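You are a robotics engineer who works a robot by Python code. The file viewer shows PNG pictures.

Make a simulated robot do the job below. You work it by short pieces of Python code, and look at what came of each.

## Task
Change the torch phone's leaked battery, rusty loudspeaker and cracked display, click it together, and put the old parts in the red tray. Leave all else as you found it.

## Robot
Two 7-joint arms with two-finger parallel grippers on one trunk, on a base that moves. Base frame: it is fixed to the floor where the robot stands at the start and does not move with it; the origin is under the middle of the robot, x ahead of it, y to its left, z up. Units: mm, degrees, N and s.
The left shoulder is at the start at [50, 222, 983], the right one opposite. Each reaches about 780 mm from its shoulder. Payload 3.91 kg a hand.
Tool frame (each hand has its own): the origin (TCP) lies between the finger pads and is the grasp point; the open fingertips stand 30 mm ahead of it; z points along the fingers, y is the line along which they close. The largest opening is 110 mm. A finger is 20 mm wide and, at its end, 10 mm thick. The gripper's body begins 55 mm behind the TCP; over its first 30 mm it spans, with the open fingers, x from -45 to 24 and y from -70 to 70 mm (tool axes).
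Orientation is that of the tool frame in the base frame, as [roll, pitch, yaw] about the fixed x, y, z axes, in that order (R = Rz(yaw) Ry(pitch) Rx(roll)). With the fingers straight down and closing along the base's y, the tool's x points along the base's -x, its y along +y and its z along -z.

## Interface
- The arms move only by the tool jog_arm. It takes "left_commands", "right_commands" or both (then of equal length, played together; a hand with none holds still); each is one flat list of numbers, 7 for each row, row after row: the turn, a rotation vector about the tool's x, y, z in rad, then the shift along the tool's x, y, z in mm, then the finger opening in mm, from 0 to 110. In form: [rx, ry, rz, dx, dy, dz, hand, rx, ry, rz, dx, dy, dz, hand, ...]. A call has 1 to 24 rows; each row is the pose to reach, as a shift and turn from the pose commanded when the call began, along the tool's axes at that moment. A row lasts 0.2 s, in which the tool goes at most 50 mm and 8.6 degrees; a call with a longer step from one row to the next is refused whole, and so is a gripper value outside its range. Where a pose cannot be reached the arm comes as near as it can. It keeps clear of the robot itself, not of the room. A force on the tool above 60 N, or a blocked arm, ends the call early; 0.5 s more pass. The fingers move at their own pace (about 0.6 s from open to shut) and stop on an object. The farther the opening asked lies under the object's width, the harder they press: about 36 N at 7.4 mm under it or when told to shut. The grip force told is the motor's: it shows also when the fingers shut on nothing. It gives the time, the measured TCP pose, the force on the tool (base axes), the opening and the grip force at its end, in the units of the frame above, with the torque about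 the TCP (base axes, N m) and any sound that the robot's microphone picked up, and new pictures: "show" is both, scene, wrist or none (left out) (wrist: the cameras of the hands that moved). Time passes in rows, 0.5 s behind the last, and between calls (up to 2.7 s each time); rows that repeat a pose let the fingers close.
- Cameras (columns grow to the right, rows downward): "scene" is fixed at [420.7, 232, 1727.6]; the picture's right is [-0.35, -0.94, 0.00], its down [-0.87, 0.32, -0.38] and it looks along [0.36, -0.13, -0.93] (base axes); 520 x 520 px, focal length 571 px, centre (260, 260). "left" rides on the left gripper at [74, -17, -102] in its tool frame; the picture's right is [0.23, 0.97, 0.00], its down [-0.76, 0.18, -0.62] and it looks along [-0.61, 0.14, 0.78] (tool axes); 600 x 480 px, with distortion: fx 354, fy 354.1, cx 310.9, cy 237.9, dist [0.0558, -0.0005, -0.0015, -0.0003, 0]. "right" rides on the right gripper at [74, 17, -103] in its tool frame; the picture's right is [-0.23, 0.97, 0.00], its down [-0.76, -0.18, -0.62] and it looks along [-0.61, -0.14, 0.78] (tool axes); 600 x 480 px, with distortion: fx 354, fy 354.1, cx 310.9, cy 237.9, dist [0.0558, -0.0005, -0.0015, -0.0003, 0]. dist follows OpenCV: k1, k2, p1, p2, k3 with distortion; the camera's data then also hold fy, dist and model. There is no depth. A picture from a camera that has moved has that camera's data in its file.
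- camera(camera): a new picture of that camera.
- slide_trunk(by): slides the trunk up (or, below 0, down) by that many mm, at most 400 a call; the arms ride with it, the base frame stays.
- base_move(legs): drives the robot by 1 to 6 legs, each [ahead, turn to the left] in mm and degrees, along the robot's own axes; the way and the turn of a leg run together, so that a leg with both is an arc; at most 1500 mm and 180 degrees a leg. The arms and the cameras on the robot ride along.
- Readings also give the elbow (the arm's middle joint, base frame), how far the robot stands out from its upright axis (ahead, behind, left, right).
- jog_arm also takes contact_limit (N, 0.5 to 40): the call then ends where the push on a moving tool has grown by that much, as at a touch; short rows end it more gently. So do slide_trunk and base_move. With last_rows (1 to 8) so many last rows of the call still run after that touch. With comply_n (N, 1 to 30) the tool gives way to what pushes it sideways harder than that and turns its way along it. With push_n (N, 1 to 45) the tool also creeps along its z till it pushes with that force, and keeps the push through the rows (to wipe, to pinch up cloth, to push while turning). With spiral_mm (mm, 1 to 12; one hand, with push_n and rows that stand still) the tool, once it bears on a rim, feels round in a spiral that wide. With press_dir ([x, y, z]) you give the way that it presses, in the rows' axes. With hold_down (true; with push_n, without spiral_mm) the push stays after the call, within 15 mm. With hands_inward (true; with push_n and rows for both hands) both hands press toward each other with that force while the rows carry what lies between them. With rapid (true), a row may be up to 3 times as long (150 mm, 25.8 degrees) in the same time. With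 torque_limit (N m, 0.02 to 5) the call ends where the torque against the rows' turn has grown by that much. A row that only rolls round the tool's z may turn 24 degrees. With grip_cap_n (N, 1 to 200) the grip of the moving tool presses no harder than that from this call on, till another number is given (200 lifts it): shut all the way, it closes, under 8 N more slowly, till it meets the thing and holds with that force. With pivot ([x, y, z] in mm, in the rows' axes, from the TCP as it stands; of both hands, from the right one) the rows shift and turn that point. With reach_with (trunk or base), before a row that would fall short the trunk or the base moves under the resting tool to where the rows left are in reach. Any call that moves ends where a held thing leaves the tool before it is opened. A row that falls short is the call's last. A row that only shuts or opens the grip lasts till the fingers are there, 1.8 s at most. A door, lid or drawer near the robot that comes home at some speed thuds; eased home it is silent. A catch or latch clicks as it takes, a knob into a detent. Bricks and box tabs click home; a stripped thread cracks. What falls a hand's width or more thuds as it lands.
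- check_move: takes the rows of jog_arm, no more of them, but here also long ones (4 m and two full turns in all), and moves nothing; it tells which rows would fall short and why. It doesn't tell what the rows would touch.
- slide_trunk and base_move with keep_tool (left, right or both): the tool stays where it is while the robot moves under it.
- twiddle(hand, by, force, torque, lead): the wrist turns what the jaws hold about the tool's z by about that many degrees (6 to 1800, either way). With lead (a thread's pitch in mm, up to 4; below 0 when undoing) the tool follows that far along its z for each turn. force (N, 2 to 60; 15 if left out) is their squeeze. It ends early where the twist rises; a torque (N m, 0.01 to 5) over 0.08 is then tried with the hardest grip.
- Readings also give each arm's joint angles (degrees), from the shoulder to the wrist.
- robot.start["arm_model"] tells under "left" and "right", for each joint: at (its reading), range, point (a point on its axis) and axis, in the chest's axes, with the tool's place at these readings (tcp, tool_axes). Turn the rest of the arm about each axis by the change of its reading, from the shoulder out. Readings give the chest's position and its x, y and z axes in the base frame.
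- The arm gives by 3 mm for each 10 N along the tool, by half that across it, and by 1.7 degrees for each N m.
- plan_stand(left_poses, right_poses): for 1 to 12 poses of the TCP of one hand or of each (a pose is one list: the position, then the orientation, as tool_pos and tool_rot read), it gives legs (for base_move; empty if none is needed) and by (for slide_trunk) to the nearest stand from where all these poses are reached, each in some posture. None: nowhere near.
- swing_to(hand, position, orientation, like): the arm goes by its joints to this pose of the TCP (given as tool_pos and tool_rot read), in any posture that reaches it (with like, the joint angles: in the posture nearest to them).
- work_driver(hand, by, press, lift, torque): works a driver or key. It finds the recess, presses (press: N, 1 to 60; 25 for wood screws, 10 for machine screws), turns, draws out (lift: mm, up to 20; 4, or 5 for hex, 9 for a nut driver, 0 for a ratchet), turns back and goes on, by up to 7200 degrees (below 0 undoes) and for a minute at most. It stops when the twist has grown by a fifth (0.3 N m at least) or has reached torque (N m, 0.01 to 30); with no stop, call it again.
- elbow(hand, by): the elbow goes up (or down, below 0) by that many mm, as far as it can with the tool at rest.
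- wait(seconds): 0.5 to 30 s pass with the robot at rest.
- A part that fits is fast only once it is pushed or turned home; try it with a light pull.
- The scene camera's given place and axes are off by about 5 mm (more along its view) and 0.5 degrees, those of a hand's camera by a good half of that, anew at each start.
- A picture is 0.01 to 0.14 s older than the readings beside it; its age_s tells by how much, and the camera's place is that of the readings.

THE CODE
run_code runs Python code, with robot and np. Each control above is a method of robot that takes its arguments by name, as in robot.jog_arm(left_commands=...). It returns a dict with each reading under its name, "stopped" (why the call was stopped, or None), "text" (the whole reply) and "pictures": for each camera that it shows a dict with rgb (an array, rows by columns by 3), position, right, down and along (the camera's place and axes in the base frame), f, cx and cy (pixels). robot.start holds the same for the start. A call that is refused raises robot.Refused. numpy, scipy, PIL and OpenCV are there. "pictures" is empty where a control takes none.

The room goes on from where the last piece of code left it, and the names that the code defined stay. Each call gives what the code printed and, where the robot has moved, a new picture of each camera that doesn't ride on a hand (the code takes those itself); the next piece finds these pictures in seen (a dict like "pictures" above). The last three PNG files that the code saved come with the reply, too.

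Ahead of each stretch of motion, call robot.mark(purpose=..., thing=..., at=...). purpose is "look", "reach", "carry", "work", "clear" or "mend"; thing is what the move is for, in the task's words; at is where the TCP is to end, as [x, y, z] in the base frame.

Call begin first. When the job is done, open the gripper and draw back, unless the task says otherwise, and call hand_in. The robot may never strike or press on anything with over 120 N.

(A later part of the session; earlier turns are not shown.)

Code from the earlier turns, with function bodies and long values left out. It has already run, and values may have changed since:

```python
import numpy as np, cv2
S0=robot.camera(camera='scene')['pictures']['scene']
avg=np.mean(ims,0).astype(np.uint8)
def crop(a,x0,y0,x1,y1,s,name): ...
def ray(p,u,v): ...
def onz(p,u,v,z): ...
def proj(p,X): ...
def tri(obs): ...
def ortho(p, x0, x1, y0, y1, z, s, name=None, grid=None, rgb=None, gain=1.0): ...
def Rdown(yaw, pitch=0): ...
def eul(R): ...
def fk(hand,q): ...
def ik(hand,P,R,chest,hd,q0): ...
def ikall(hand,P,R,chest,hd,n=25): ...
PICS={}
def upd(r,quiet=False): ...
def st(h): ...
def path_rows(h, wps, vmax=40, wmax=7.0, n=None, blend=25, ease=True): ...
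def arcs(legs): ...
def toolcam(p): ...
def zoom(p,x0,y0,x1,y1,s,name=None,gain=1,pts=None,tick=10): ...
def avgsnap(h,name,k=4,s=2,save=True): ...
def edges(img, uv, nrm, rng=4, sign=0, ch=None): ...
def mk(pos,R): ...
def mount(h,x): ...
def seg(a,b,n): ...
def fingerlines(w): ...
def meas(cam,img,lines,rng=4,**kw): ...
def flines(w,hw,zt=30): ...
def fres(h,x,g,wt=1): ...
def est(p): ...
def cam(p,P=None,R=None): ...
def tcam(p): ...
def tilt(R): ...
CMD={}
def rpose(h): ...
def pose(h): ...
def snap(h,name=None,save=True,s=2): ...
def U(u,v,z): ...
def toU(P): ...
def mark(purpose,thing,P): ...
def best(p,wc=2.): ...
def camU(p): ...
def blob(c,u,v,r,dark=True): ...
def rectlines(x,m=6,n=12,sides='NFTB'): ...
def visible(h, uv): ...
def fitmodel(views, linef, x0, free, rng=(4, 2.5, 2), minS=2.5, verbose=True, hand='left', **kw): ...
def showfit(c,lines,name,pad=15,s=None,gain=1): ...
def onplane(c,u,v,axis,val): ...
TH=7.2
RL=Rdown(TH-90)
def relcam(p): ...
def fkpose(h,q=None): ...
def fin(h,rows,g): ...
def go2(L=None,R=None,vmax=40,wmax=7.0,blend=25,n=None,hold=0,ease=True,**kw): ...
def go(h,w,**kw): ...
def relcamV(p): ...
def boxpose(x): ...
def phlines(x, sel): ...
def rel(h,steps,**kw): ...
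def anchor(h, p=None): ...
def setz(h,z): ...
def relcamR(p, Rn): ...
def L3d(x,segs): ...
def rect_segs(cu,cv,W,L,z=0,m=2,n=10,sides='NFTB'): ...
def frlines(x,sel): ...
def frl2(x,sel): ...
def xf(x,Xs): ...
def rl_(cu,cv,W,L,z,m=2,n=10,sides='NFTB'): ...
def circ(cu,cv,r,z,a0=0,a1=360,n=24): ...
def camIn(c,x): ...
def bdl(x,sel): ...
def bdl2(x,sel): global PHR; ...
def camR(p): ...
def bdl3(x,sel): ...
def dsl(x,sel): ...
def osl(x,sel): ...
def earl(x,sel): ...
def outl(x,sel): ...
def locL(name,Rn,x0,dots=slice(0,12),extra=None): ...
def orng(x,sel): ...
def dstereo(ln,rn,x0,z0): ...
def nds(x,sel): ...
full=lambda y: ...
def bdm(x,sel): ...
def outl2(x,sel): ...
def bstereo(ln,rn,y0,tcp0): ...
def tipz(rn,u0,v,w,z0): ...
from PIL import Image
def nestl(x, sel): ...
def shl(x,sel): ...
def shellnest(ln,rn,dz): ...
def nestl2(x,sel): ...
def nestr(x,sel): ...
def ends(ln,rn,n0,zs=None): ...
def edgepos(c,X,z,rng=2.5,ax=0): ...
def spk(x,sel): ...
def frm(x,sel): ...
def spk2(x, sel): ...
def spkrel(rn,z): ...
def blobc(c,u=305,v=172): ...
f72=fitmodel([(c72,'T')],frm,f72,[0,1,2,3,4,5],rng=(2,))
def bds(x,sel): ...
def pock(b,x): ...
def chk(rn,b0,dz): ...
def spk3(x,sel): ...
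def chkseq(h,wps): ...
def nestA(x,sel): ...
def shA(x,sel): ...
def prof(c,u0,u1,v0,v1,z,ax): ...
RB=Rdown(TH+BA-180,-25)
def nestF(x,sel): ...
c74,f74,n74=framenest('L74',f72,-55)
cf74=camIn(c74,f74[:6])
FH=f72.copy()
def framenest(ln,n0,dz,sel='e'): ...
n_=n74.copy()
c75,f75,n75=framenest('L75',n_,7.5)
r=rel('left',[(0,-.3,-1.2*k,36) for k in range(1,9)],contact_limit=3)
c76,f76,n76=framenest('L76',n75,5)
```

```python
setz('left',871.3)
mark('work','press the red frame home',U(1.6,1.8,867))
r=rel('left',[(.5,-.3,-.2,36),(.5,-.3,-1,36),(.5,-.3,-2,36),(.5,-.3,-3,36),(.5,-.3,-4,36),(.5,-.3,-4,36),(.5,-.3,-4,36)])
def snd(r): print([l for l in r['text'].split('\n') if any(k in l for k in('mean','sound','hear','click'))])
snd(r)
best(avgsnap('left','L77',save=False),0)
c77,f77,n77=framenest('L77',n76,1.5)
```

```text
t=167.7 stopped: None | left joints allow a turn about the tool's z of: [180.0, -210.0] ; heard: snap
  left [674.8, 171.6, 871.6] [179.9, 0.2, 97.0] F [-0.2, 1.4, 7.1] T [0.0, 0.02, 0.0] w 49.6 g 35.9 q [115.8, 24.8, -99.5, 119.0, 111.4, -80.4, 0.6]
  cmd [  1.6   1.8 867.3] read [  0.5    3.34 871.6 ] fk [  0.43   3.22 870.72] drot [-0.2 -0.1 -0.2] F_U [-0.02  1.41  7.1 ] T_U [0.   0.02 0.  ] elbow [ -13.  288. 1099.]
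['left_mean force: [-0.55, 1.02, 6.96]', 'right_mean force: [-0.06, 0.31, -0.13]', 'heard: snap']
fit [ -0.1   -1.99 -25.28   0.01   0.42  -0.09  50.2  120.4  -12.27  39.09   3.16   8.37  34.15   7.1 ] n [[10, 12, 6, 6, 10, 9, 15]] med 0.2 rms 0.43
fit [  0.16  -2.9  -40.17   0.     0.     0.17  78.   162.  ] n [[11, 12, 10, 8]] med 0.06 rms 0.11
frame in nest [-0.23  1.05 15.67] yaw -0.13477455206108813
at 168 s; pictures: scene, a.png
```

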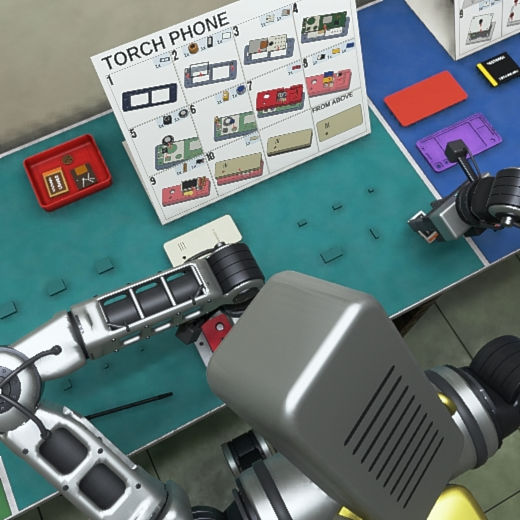

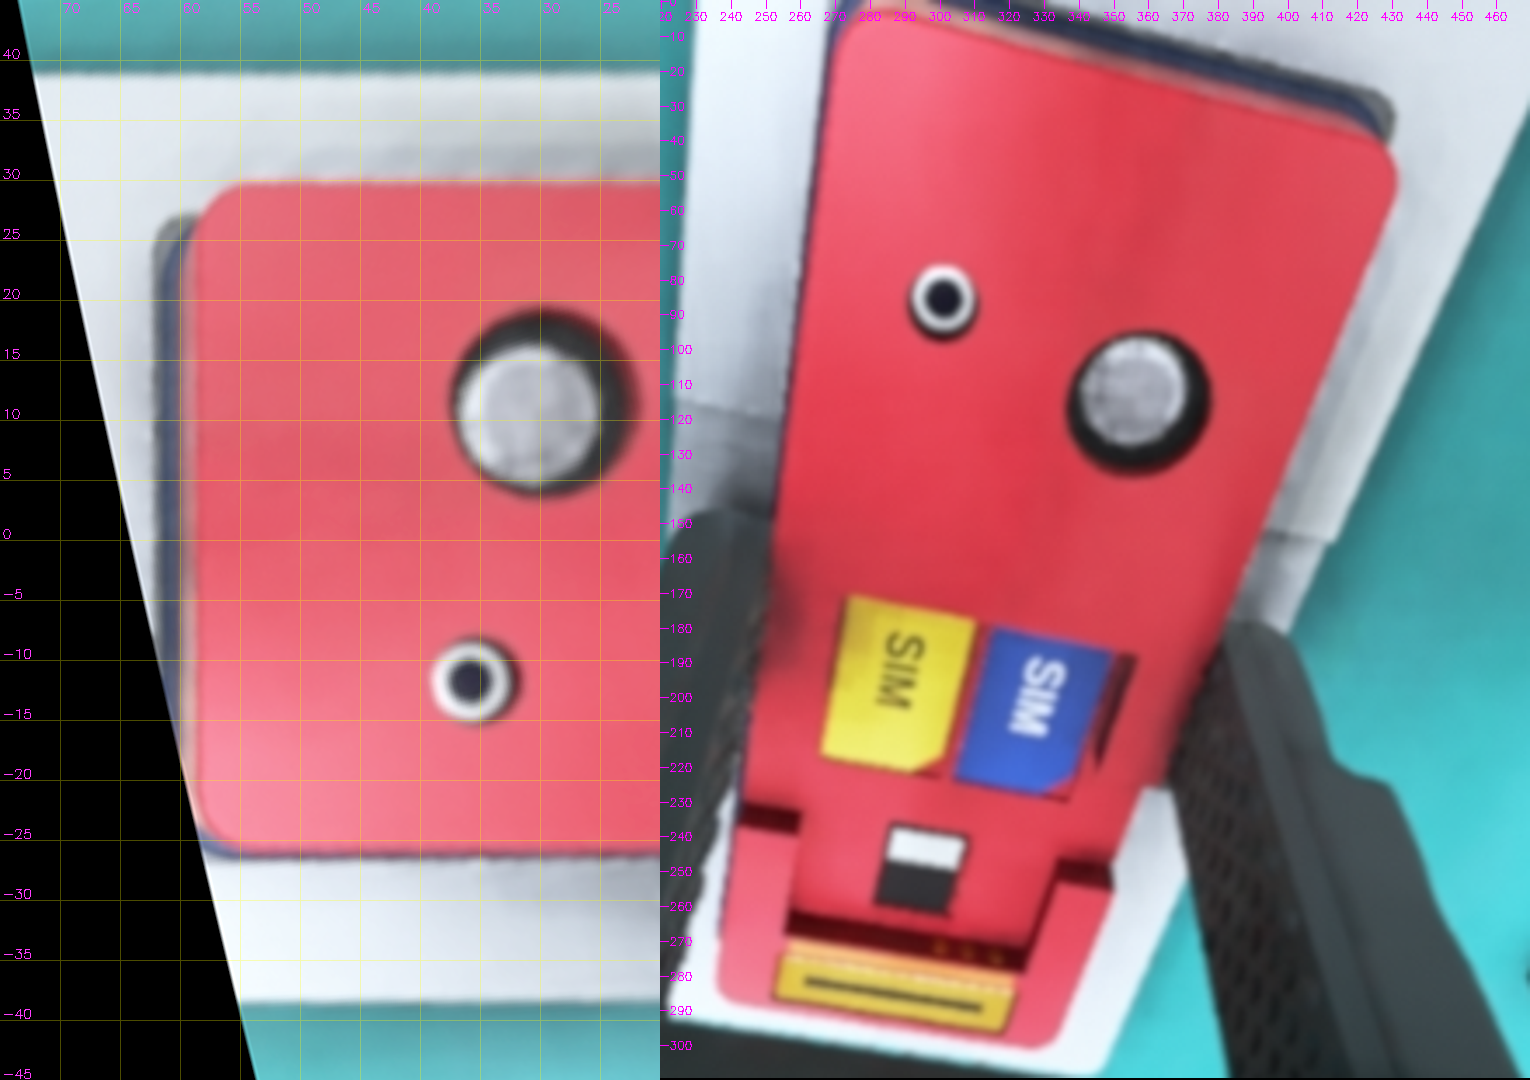

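```python
r=rel('left',[(0,0,-1.5,36),(0,0,-3,36),(0,0,-3,36),(0,0,-3,36)]);snd(r)
best(avgsnap('left','L78',save=False),0)
c78,f78,n78=framenest('L78',n77,0)
mark('work','light pull on the red frame',U(1.6,1.8,872.5))
r=rel('left',[(0,0,3,36),(0,0,5.5,36),(0,0,7,36),(0,0,8,36),(0,0,8,36),(0,0,8,36)]);snd(r)
best(avgsnap('left','L79',save=False),0)
c79,f79,n79=framenest('L79',n77,-2)
ims=[zoom(PICS[k],270,0,440,150,4,gain=1.2) for k in['L20','L77','L78','L79']]
Image.fromarray(np.vstack([np.hstack(ims[:2]),np.hstack(ims[2:])])).save('b.png')
```

```text
t=168.6 stopped: None | left joints allow a turn about the tool's z of: [170.0, -210.0]
  left [674.8, 171.6, 871.6] [179.9, 0.2, 97.0] F [-1.1, 1.9, 17.8] T [0.08, 0.13, 0.02] w 49.6 g 36.2 q [115.7, 24.8, -99.4, 119.0, 111.3, -80.4, 0.6]
  cmd [  1.6   1.8 864.3] read [  0.5    3.34 871.6 ] fk [  0.3    2.29 871.37] drot [-0.2 -0.1 -0.2] F_U [-0.85  2.02 17.8 ] T_U [0.1  0.12 0.02] elbow [ -15.  290. 1100.]
['left_mean force: [-0.56, 2.54, 17.0]', 'right_mean force: [-0.1, 0.12, 0.06]']
fit [ -0.1   -2.   -25.26   0.03   0.49  -0.08  50.2  120.4  -12.27  39.09   3.16   8.37  34.15   7.1 ] n [[10, 12, 6, 6, 10, 9, 15]] med 0.22 rms 0.43
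fit [  0.14  -2.87 -40.13   0.     0.     0.15  78.   162.  ] n [[11, 12, 10, 8]] med 0.06 rms 0.09
frame in nest [-0.22  1.03 15.63] yaw -0.11449963898072474
t=169.9 stopped: None | left joints allow a turn about the tool's z of: [180.0, -210.0]
  left [674.4, 170.4, 873.3] [-180.0, 0.2, 97.0] F [0.2, -0.1, -0.5] T [-0.01, 0.0, -0.02] w 49.6 g 36.1 q [115.8, 24.9, -99.1, 119.0, 111.6, -80.7, 0.6]
  cmd [  1.6   1.8 872.3] read [ -0.05   2.19 873.3 ] fk [ -0.3    2.81 872.84] drot [-0.2  0.  -0.2] F_U [ 0.19 -0.12 -0.5 ] T_U [-0.01  0.   -0.02] elbow [ -13.  291. 1100.]
['left_mean force: [-0.03, 0.19, -0.41]', 'right_mean force: [-0.03, 0.36, -0.14]']
fit [ -0.09  -2.08 -25.34   0.01   0.42  -0.11  50.2  120.4  -12.27  39.09   3.16   8.37  34.15   7.1 ] n [[4, 12, 6, 6, 10, 10, 15]] med 0.22 rms 0.42
fit [  0.35  -3.02 -41.83   0.     0.     0.17  78.   162.  ] n [[11, 12, 10, 8]] med 0.05 rms 0.09
frame in nest [-0.43  1.17 17.33] yaw -0.13175697354157465
at 170 s; pictures: scene, a.png, b.png
```

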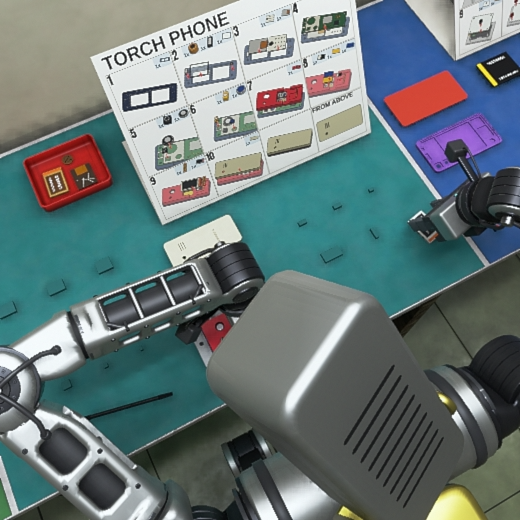

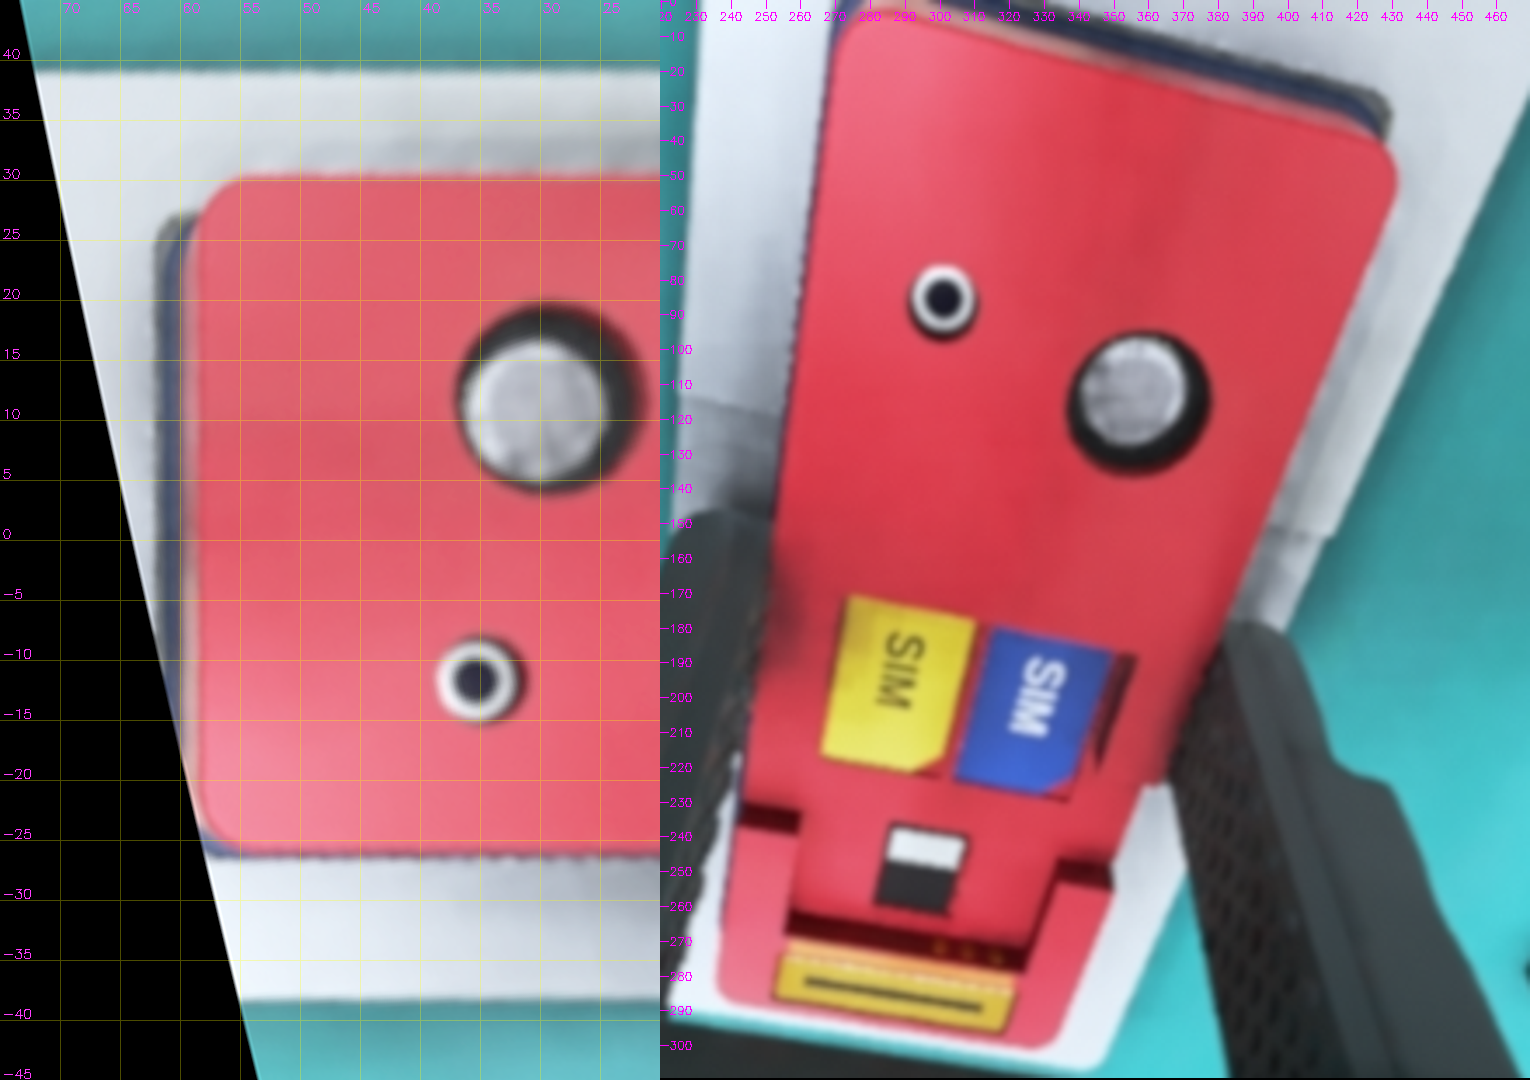

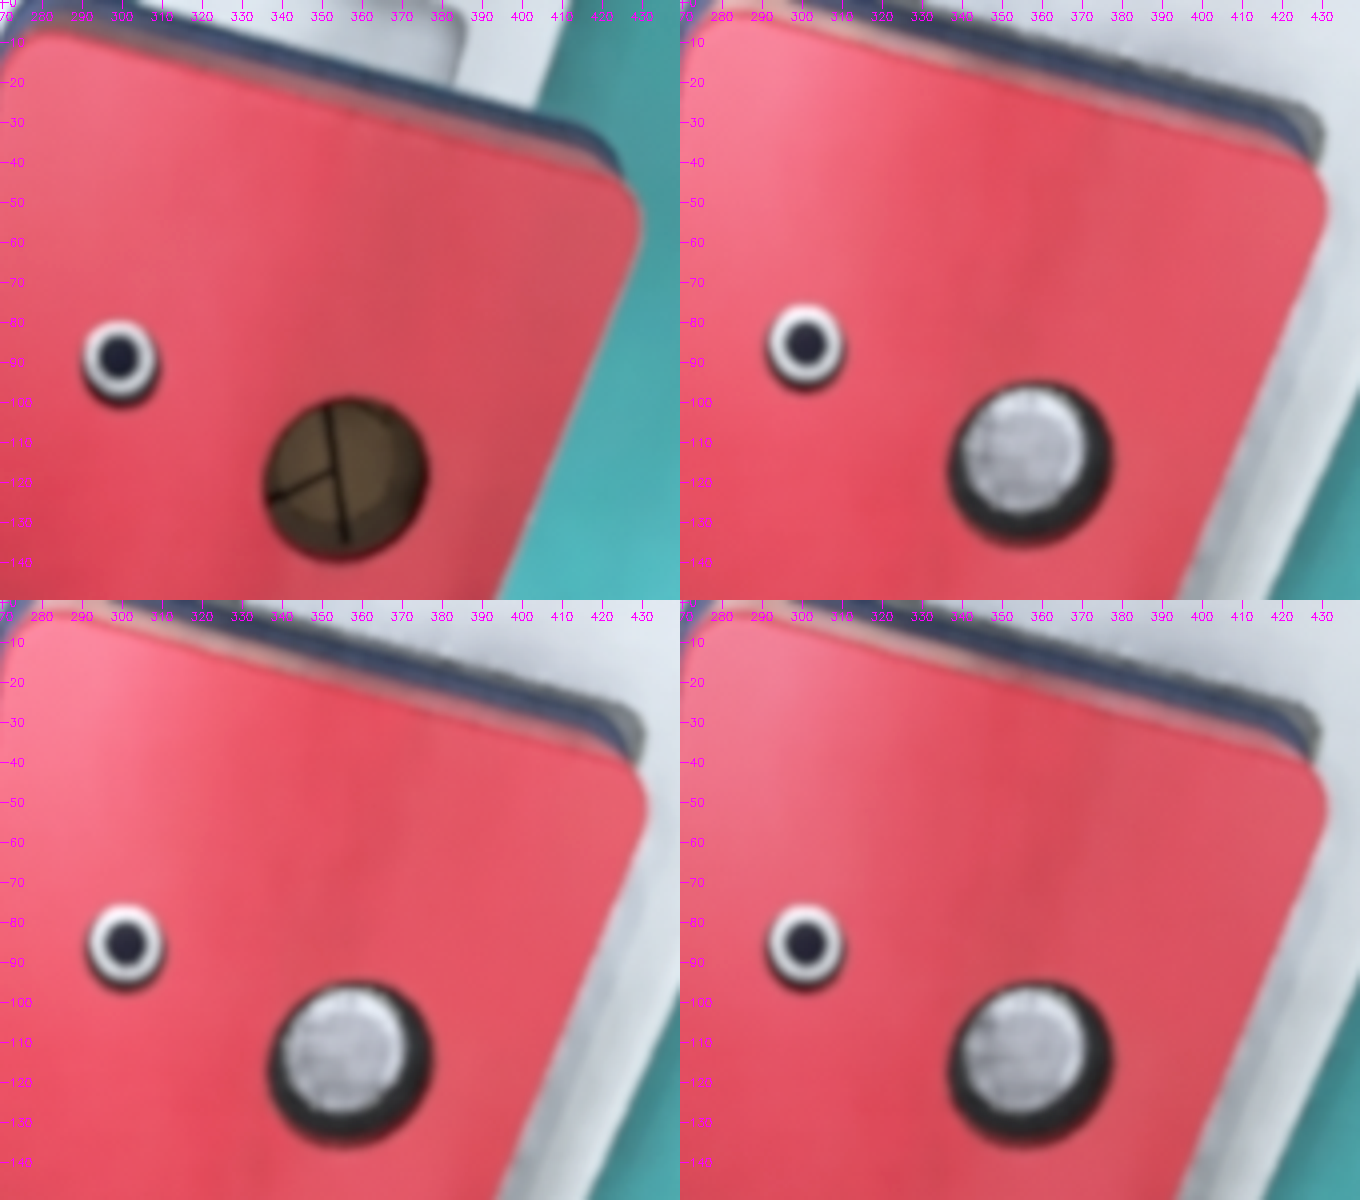

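```python
for k in['L76','L77','L78','L79']:
    p=PICS[k];print(k,np.round(blob(p,301,85,6),2),np.round(blob(p,355,112,19,dark=False),2))
def bat(x,sel):
    W,L=x[6:8];o=rl_(0,0,W,L,0,2.5,10)+rl_(0,x[8],x[9],x[10],0,2.5,10)
    if 's' in sel: o=[o[i] for i in range(8)]
    return xf(x[:6],o)
c66=relcamR(PICS['R66'],RB)
zb=827-toU(PICS['R66']['Pb'])[2]
Q=np.array([onz(c66,*p,zb) for p in[(281,150),(350,134.5),(367.5,241),(302,252)]]);print(Q,[np.linalg.norm(Q[i]-Q[(i+1)%4]).round(1) for i in range(4)])
Ql=np.array([onz(c66,*p,zb) for p in[(288.5,155),(345,143.5),(357.5,224),(304.5,233.5)]]);print(Ql,[np.linalg.norm(Ql[i]-Ql[(i+1)%4]).round(1) for i in range(4)])
d=(Q[0]+Q[1])/2-(Q[2]+Q[3])/2;a=np.degrees(np.arctan2(d[1],d[0]))
B0=np.r_[Q.mean(0),0,0,a-90,33.2,52.3,2.4,27.4,38.7]
B66=fitmodel([(c66,'')],bat,B0,[0,1,5,6,7,8,9,10],rng=(2,1.5));B66=fitmodel([(c66,'')],bat,B66,[0,1,3,4,5,6,7,8,9,10],rng=(1.5,))
showfit(c66,bat(B66,''),'a.png',pad=25)
```

```text
L76 [301.98  85.53] [357.89 108.88]
L77 [301.11  85.62] [358.19 108.61]
L78 [301.07  85.67] [357.72 108.57]
L79 [301.05  85.61] [358.49 109.01]
[[ 23.8   20.11 -54.37]
 [ 31.58 -12.94 -54.37]
 [-20.03 -24.39 -54.37]
 [-27.48   9.05 -54.37]] [np.float64(34.0), np.float64(52.9), np.float64(34.3), np.float64(52.5)]
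[[ 21.54  16.41 -54.37]
 [ 27.46 -10.78 -54.37]
 [-11.41 -18.88 -54.37]
 [-17.49   7.91 -54.37]] [np.float64(27.8), np.float64(39.7), np.float64(27.5), np.float64(39.9)]
fit [  2.17  -1.81 -54.37   0.     0.   -77.28  33.97  52.92   4.89  27.51  43.14] n [[10, 10, 10, 10, 9, 9, 10, 10]] med 0.05 rms 0.1
fit [  2.16  -1.81 -54.37   0.13   0.08 -77.29  33.97  52.93   4.9   27.5   43.14] n [[10, 10, 10, 10, 9, 9, 10, 10]] med 0.06 rms 0.1
at 170 s; pictures: a.png
```

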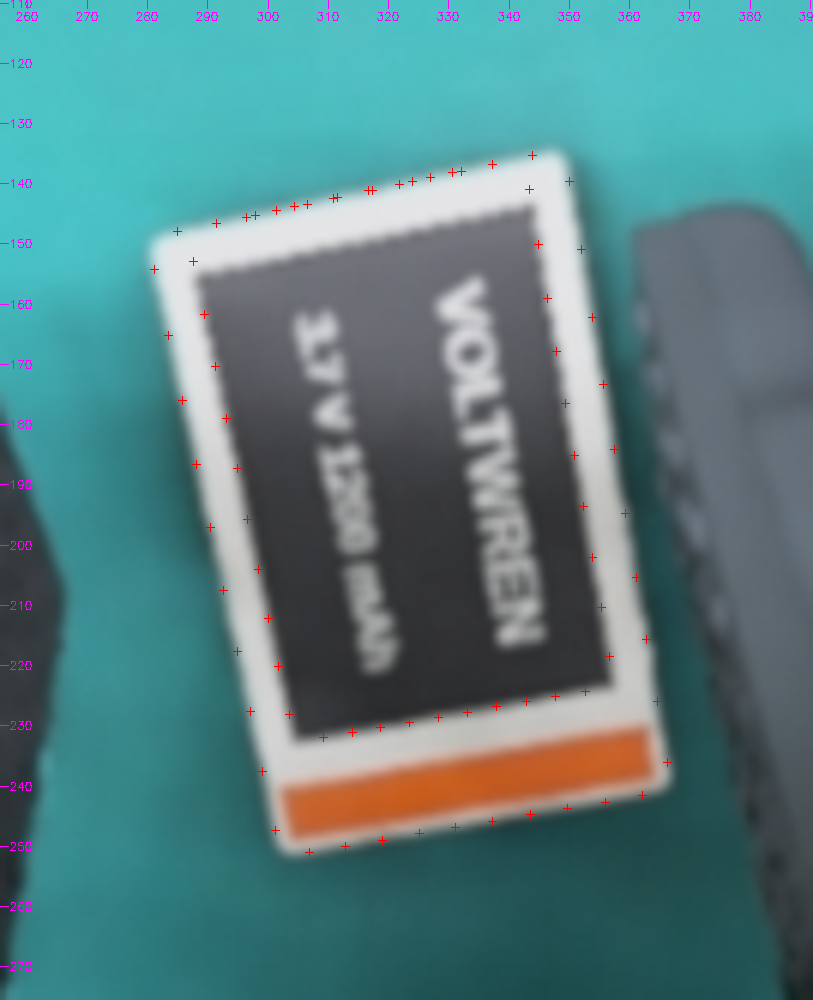

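```python
B66=fitmodel([(c66,'')],bat,np.r_[B66[:8],2.5,27.4,38.9],[0,1,5,6,7,8,9,10],rng=(1.5,1.2))
RI=Rdown(TH-90,-25)
def rowsof(h,wps,g):
    P0,R0=CMD[h];rows=[]
    for P,R in wps: rows+=list((R0.inv()*R).as_rotvec())+list(R0.inv().apply(P-P0))+[g]
    return [float(x) for x in rows]
for zl in (854.5,885):
    Lw=[(U(1,2,900),RL),(U(160,-5,900),RL),(U(160,-5,zl),RL),(U(160,-5,zl),RL),(U(160,-5,zl),RL),(U(160,-5,zl),RL)]
    Rw=[(U(2,-361,855),RB),(U(2,-361,855),RB),(U(2,-361,900),RB),(U(0,-190,905),Rdown(TH-128,-25)),(U(0,-25,905),RI),(U(0,-25,873),RI)]
    print(robot.check_move(left_commands=rowsof('left',Lw,60),right_commands=rowsof('right',Rw,40))['text'])
```

```text
fit [  2.16  -1.81 -54.37   0.13   0.08 -77.34  33.96  52.93 -48.9   27.42 -64.45] n [[10, 10, 10, 10, 5, 5, 0, 10]] med 0.06 rms 0.1
every row is in reach
every row is in reach
at 170 s; pictures: scene
```

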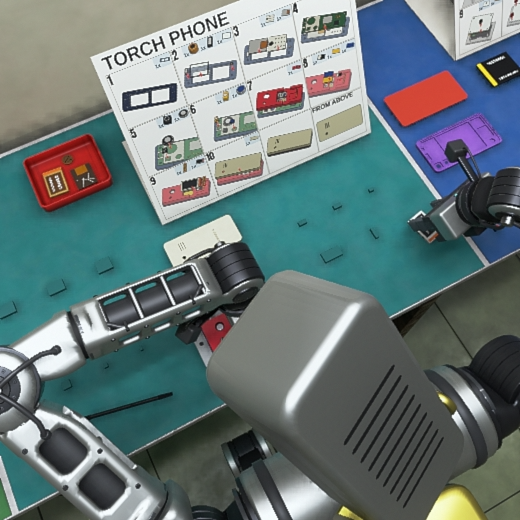

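```python
B66[8:11]=[3.07,27.42,39.5];B66=fitmodel([(c66,'')],bat,B66,[0,1,5,6,7,8,9,10],rng=(1.5,1.2))
mark('clear','phone back in its nest',U(1.6,1.8,869.5))
r=rel('left',[(0,0,-1.4,36),(0,0,-2.7,36),(0,0,-2.7,60),(0,0,-2.7,62)]);snd(r)
best(avgsnap('left','L80',save=False),0)
c80,f80,n80=framenest('L80',n77,0)
RB=Rdown(TH+12.7-180,-25)
Pl=toU(CMD['left'][0]);Pr=toU(CMD['right'][0])+[-5.15,-3.46,0]
mark('reach','new battery (right hand); back cover (left hand)',U(Pr[0],Pr[1],Pr[2]-21))
r=go2(L=[(U(Pl[0],Pl[1],897),RL,62),(U(160,-5,900),RL,62),(U(160,-5,877),RL,62)],R=[(U(Pr[0],Pr[1],Pr[2]-8),RB,42),(U(Pr[0],Pr[1],Pr[2]-21),RB,41)],vmax=30,blend=14)
best(avgsnap('left','L81'),1);best(avgsnap('right','R67'),1)
c67=relcamR(PICS['R67'],RB);B=B66.copy();B[:3]=[7.3,1.65,-33.3]
B67=fitmodel([(c67,'')],bat,B,[0,1,2,5],rng=(5,3,1.5))
showfit(c67,bat(B67,''),'a.png',pad=45)
```

```text
fit [  2.16  -1.81 -54.37   0.13   0.08 -77.29  33.97  52.93   3.07  27.51  39.48] n [[10, 10, 10, 10, 10, 10, 10, 10]] med 0.06 rms 0.1
t=171.0 stopped: None | left joints allow a turn about the tool's z of: [180.0, -210.0]
  left [676.4, 170.0, 869.7] [-180.0, 0.2, 97.0] F [0.7, -0.1, 0.7] T [0.05, 0.0, 0.02] w 60.0 g 0.1 q [115.4, 24.7, -99.5, 119.0, 111.0, -80.3, 0.7]
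  cmd [  1.6   1.8 869.6] read [  1.88   1.55 869.7 ] fk [  0.47   2.16 868.99] drot [-0.2  0.  -0.2] F_U [ 0.68 -0.19  0.7 ] T_U [ 0.05 -0.01  0.02] elbow [ -16.  289. 1097.]
['left_mean force: [-0.03, -0.06, 0.09]', 'right_mean force: [-0.05, -0.32, -0.5]']
fit [ -0.77  -1.82 -23.78  -0.14   0.2   -0.15  50.2  120.4  -12.27  39.09   3.16   8.37  34.15   7.1 ] n [[1, 12, 3, 6, 10, 8, 16]] med 0.2 rms 0.51
fit [ -0.65  -2.53 -38.17   0.     0.     0.16  78.   162.  ] n [[11, 12, 10, 8]] med 0.05 rms 0.08
frame in nest [ 0.57  0.68 13.67] yaw -0.12089895541643808
t=173.8 stopped: None | left joints allow a turn about the tool's z of: [140.0, -220.0] ; right joints allow a turn about the tool's z of: [140.0, -200.0]
  left [832.5, 183.2, 877.8] [179.9, 0.2, 97.0] F [-0.8, 0.3, 0.8] T [0.0, 0.0, -0.04] w 61.6 g 0.1 q [109.3, 15.7, -101.4, 80.6, 109.3, -87.1, -27.3]
  cmd [160.  -5. 877.] read [158.41  -4.92 877.8 ] fk [158.8   -5.2  877.85] drot [-0.2 -0.1 -0.2] F_U [-0.76  0.4   0.8 ] T_U [ 0.    0.   -0.04] elbow [  11.  242. 1076.]
  right [720.7, -188.7, 859.7] [-180.0, -25.0, 20.2] F [-0.2, 0.5, 0.1] T [0.01, -0.01, 0.03] w 46.0 g 0.1 q [138.1, 99.9, -121.2, 141.3, -94.4, 84.5, 30.4]
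  cmd [   1.55 -361.54  859.54] read [   0.88 -359.88  859.7 ] fk [   3.04 -359.76  859.1 ] drot [0.  0.  0.3] F_U [-0.14  0.52  0.1 ] T_U [ 0.01 -0.01  0.03] elbow [-288. -558.  949.]
fit [  6.72   1.44 -33.39   0.13   0.08 -77.2   33.97  52.93   3.07  27.51  39.48] n [[10, 10, 10, 10, 10, 10, 10, 10]] med 0.1 rms 0.13
at 174 s; pictures: scene, L81.png, R67.png, a.png
```

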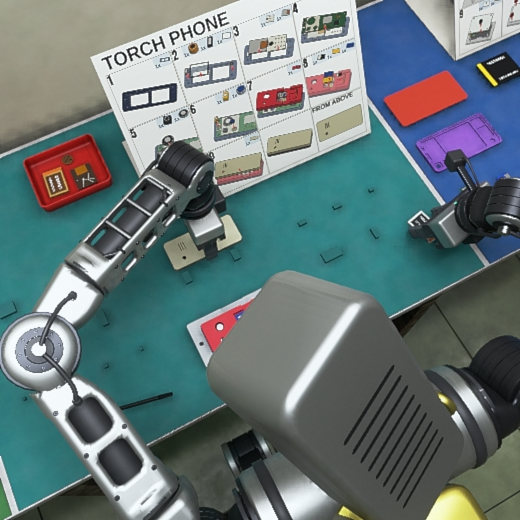

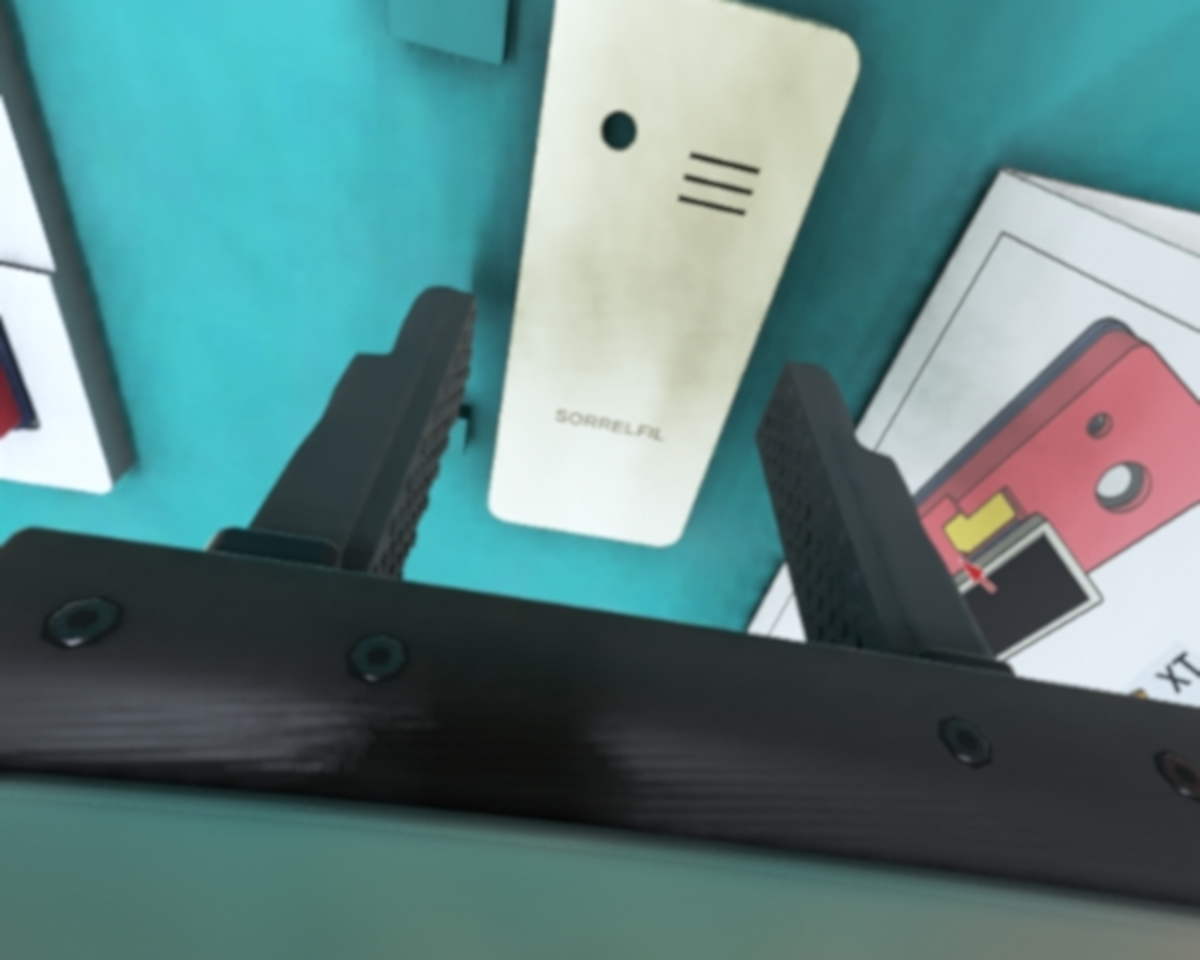

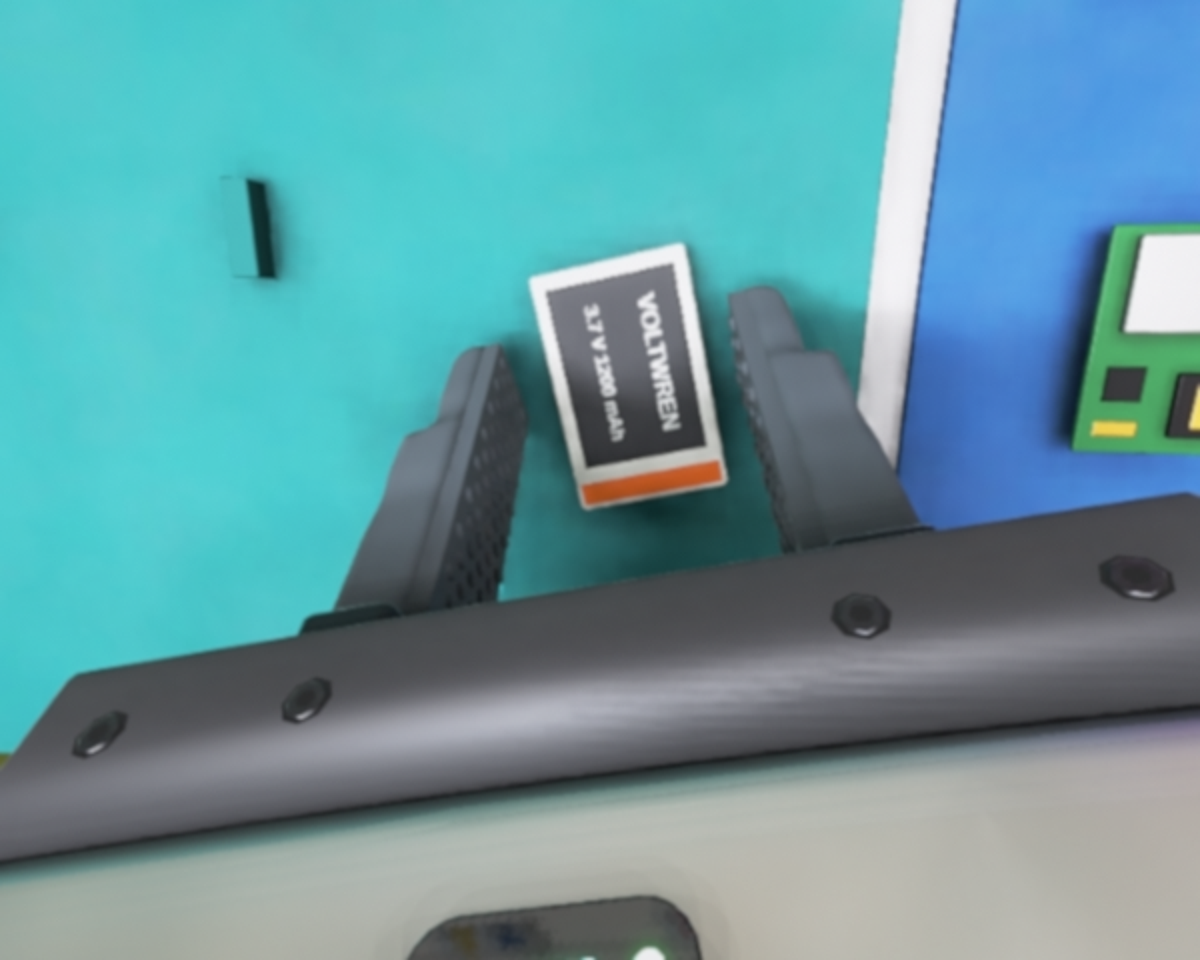

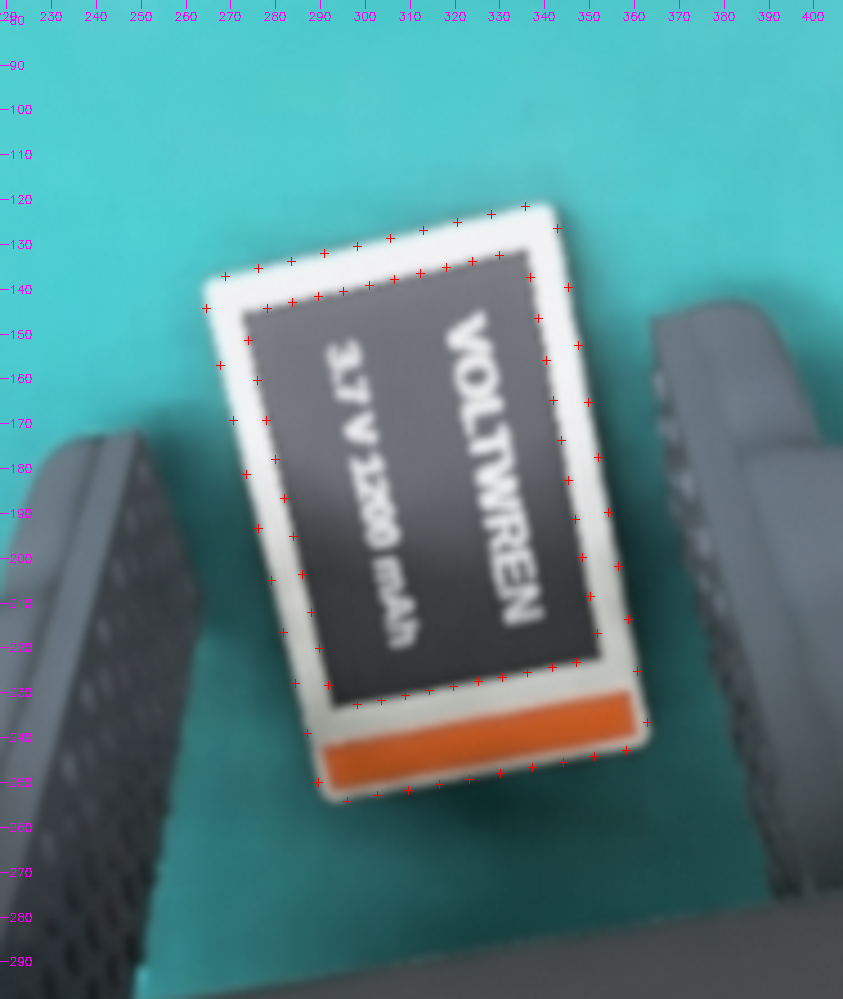

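```python
zoom(PICS['L81'],440,130,600,350,5,'a.png')
im=np.mean([robot.camera(camera='scene')['pictures']['scene']['rgb'].astype(np.float32) for i in range(6)],0).astype(np.uint8)
zoom(avg if isinstance(avg,np.ndarray) and avg.dtype==np.uint8 else S0['rgb'],140,120,300,225,8,'b.png')
zoom(im,215,45,375,185,8,'c.png')
print(type(avg),getattr(avg,'dtype',None))
```

```text
<class 'numpy.ndarray'> uint8
at 174 s; pictures: a.png, b.png, c.png
```

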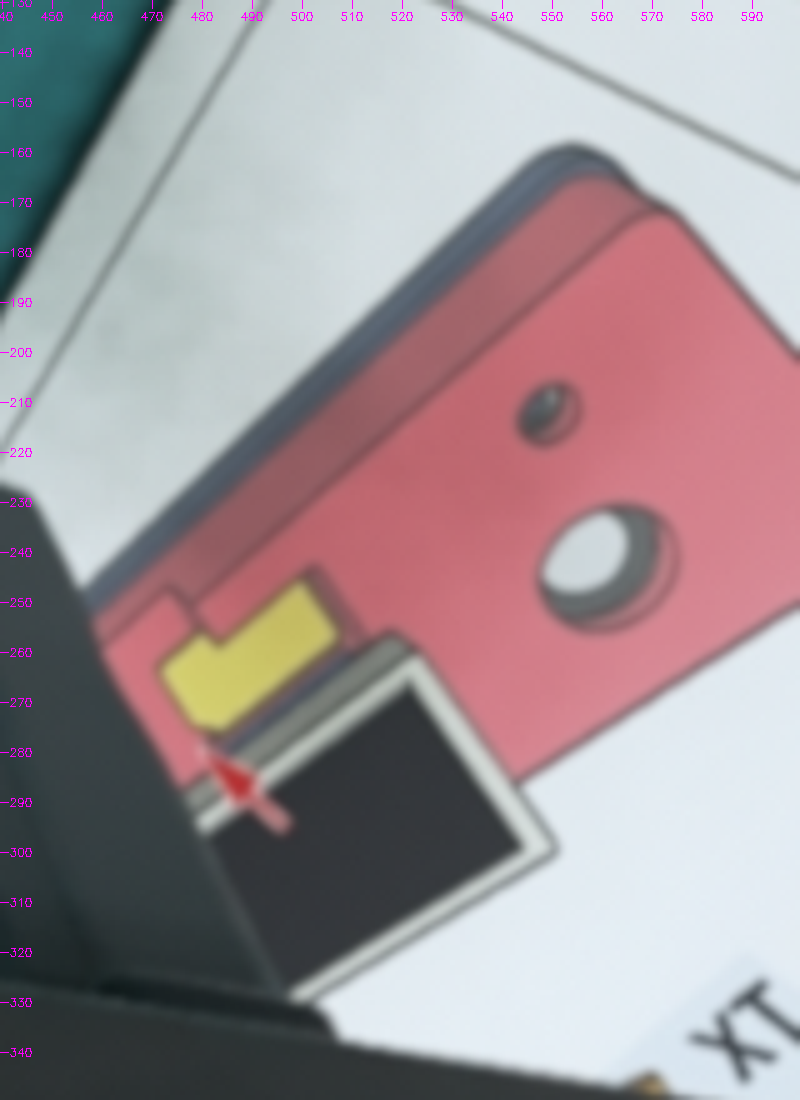

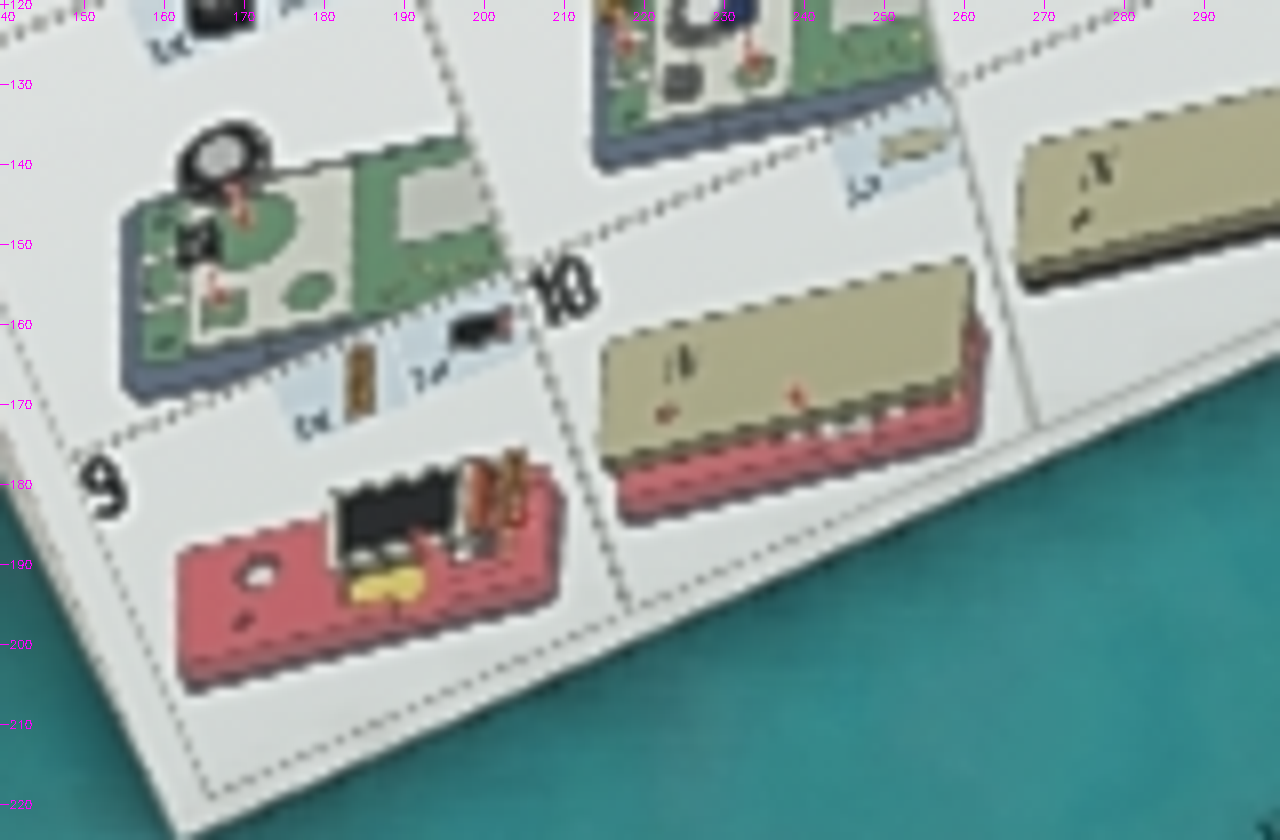

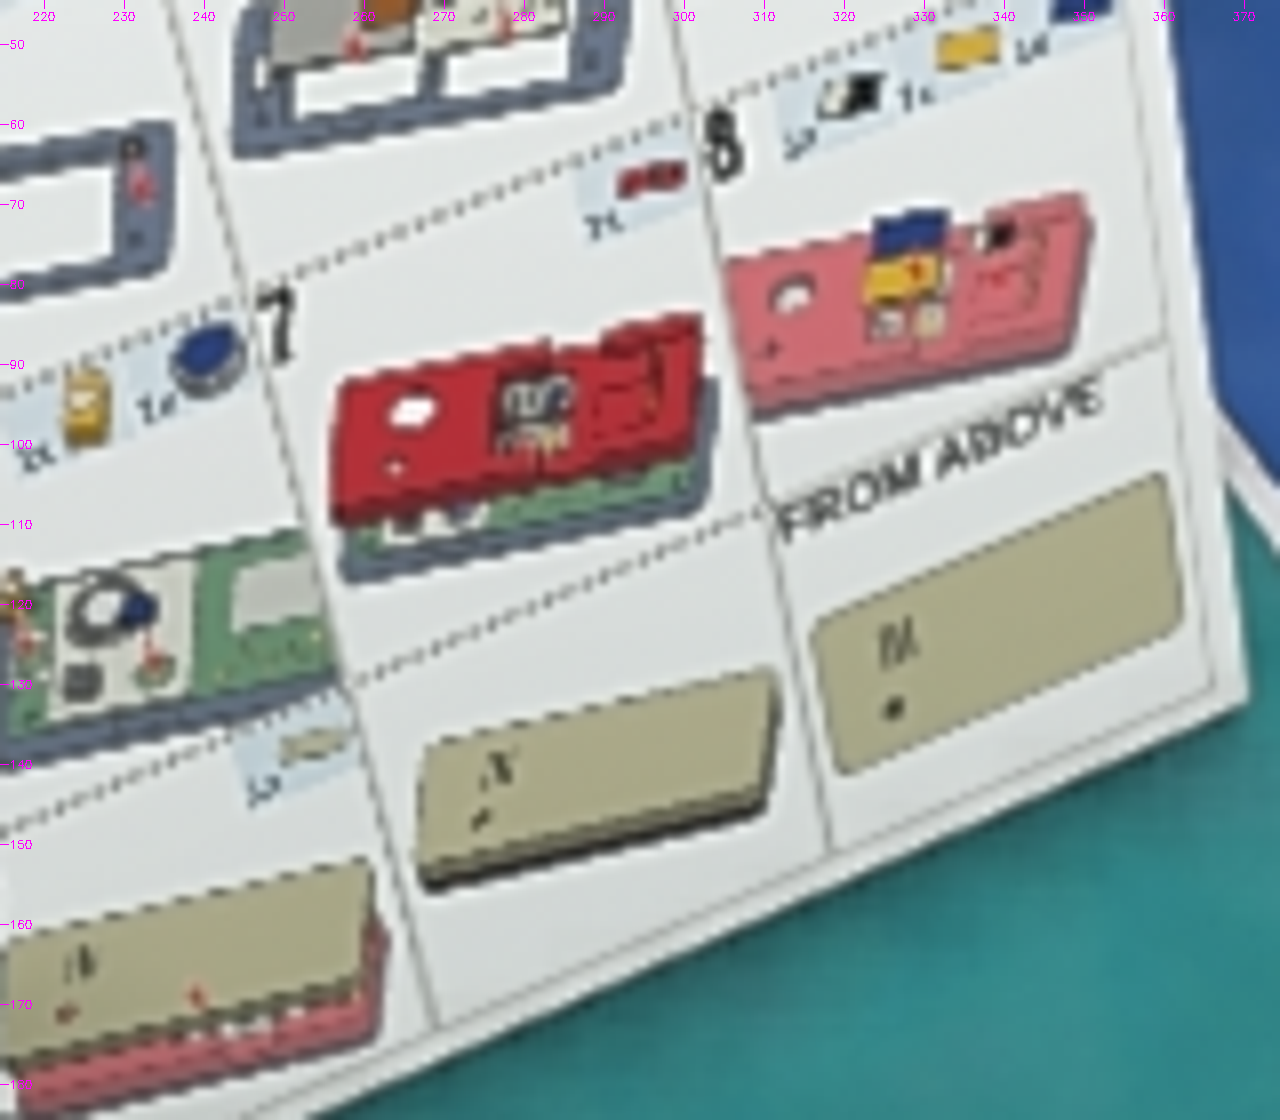

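```python
mark('reach','new battery',U(1.0,-361.7,853.3))
r=rel('right',[(-.5,-.2,-z,41) for z in(1.5,3,4.2,5.2,6,6.7,7.4,8.1,8.8,9.5)],contact_limit=2)
best(avgsnap('right','R68',save=False),0)
c68=relcamR(PICS['R68'],RB);B=B67.copy();B[2]+=6.5
B68=fitmodel([(c68,'')],bat,B,[0,1,2,5],rng=(5,3,1.5))
showfit(c68,bat(B68,''),'a.png',pad=45)
```

```text
t=175.8 stopped: stopped in row 8 (right hand): the force on the tool changed by as much as was asked; the commanded pose now lies on the row's line, as far along as the tool got | right joints allow a turn about the tool's z of: [140.0, -200.0] ; stopped in row 8 (right hand): the force on the tool changed by as much as was asked; the commanded pose now lies on the row's line, as far along as the tool got
  right [721.1, -188.2, 853.7] [-180.0, -25.1, 20.0] F [0.4, -0.6, 0.1] T [-0.04, -0.02, -0.03] w 43.1 g 0.1 q [137.3, 100.6, -121.5, 142.0, -95.6, 83.9, 30.4]
  cmd [   1.05 -361.74  850.04] read [   1.34 -359.43  853.7 ] fk [   1.44 -359.11  854.17] drot [ 0.02 -0.1   0.1 ] F_U [ 0.32 -0.65  0.1 ] T_U [-0.04 -0.01 -0.03] elbow [-290. -558.  950.]
  !! stopped: chain uncertain
fit [  8.33   0.85 -28.     0.13   0.08 -77.24  33.97  52.93   3.07  27.51  39.48] n [[10, 10, 10, 10, 10, 10, 10, 10]] med 0.13 rms 0.16
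at 176 s; pictures: scene, a.png
```

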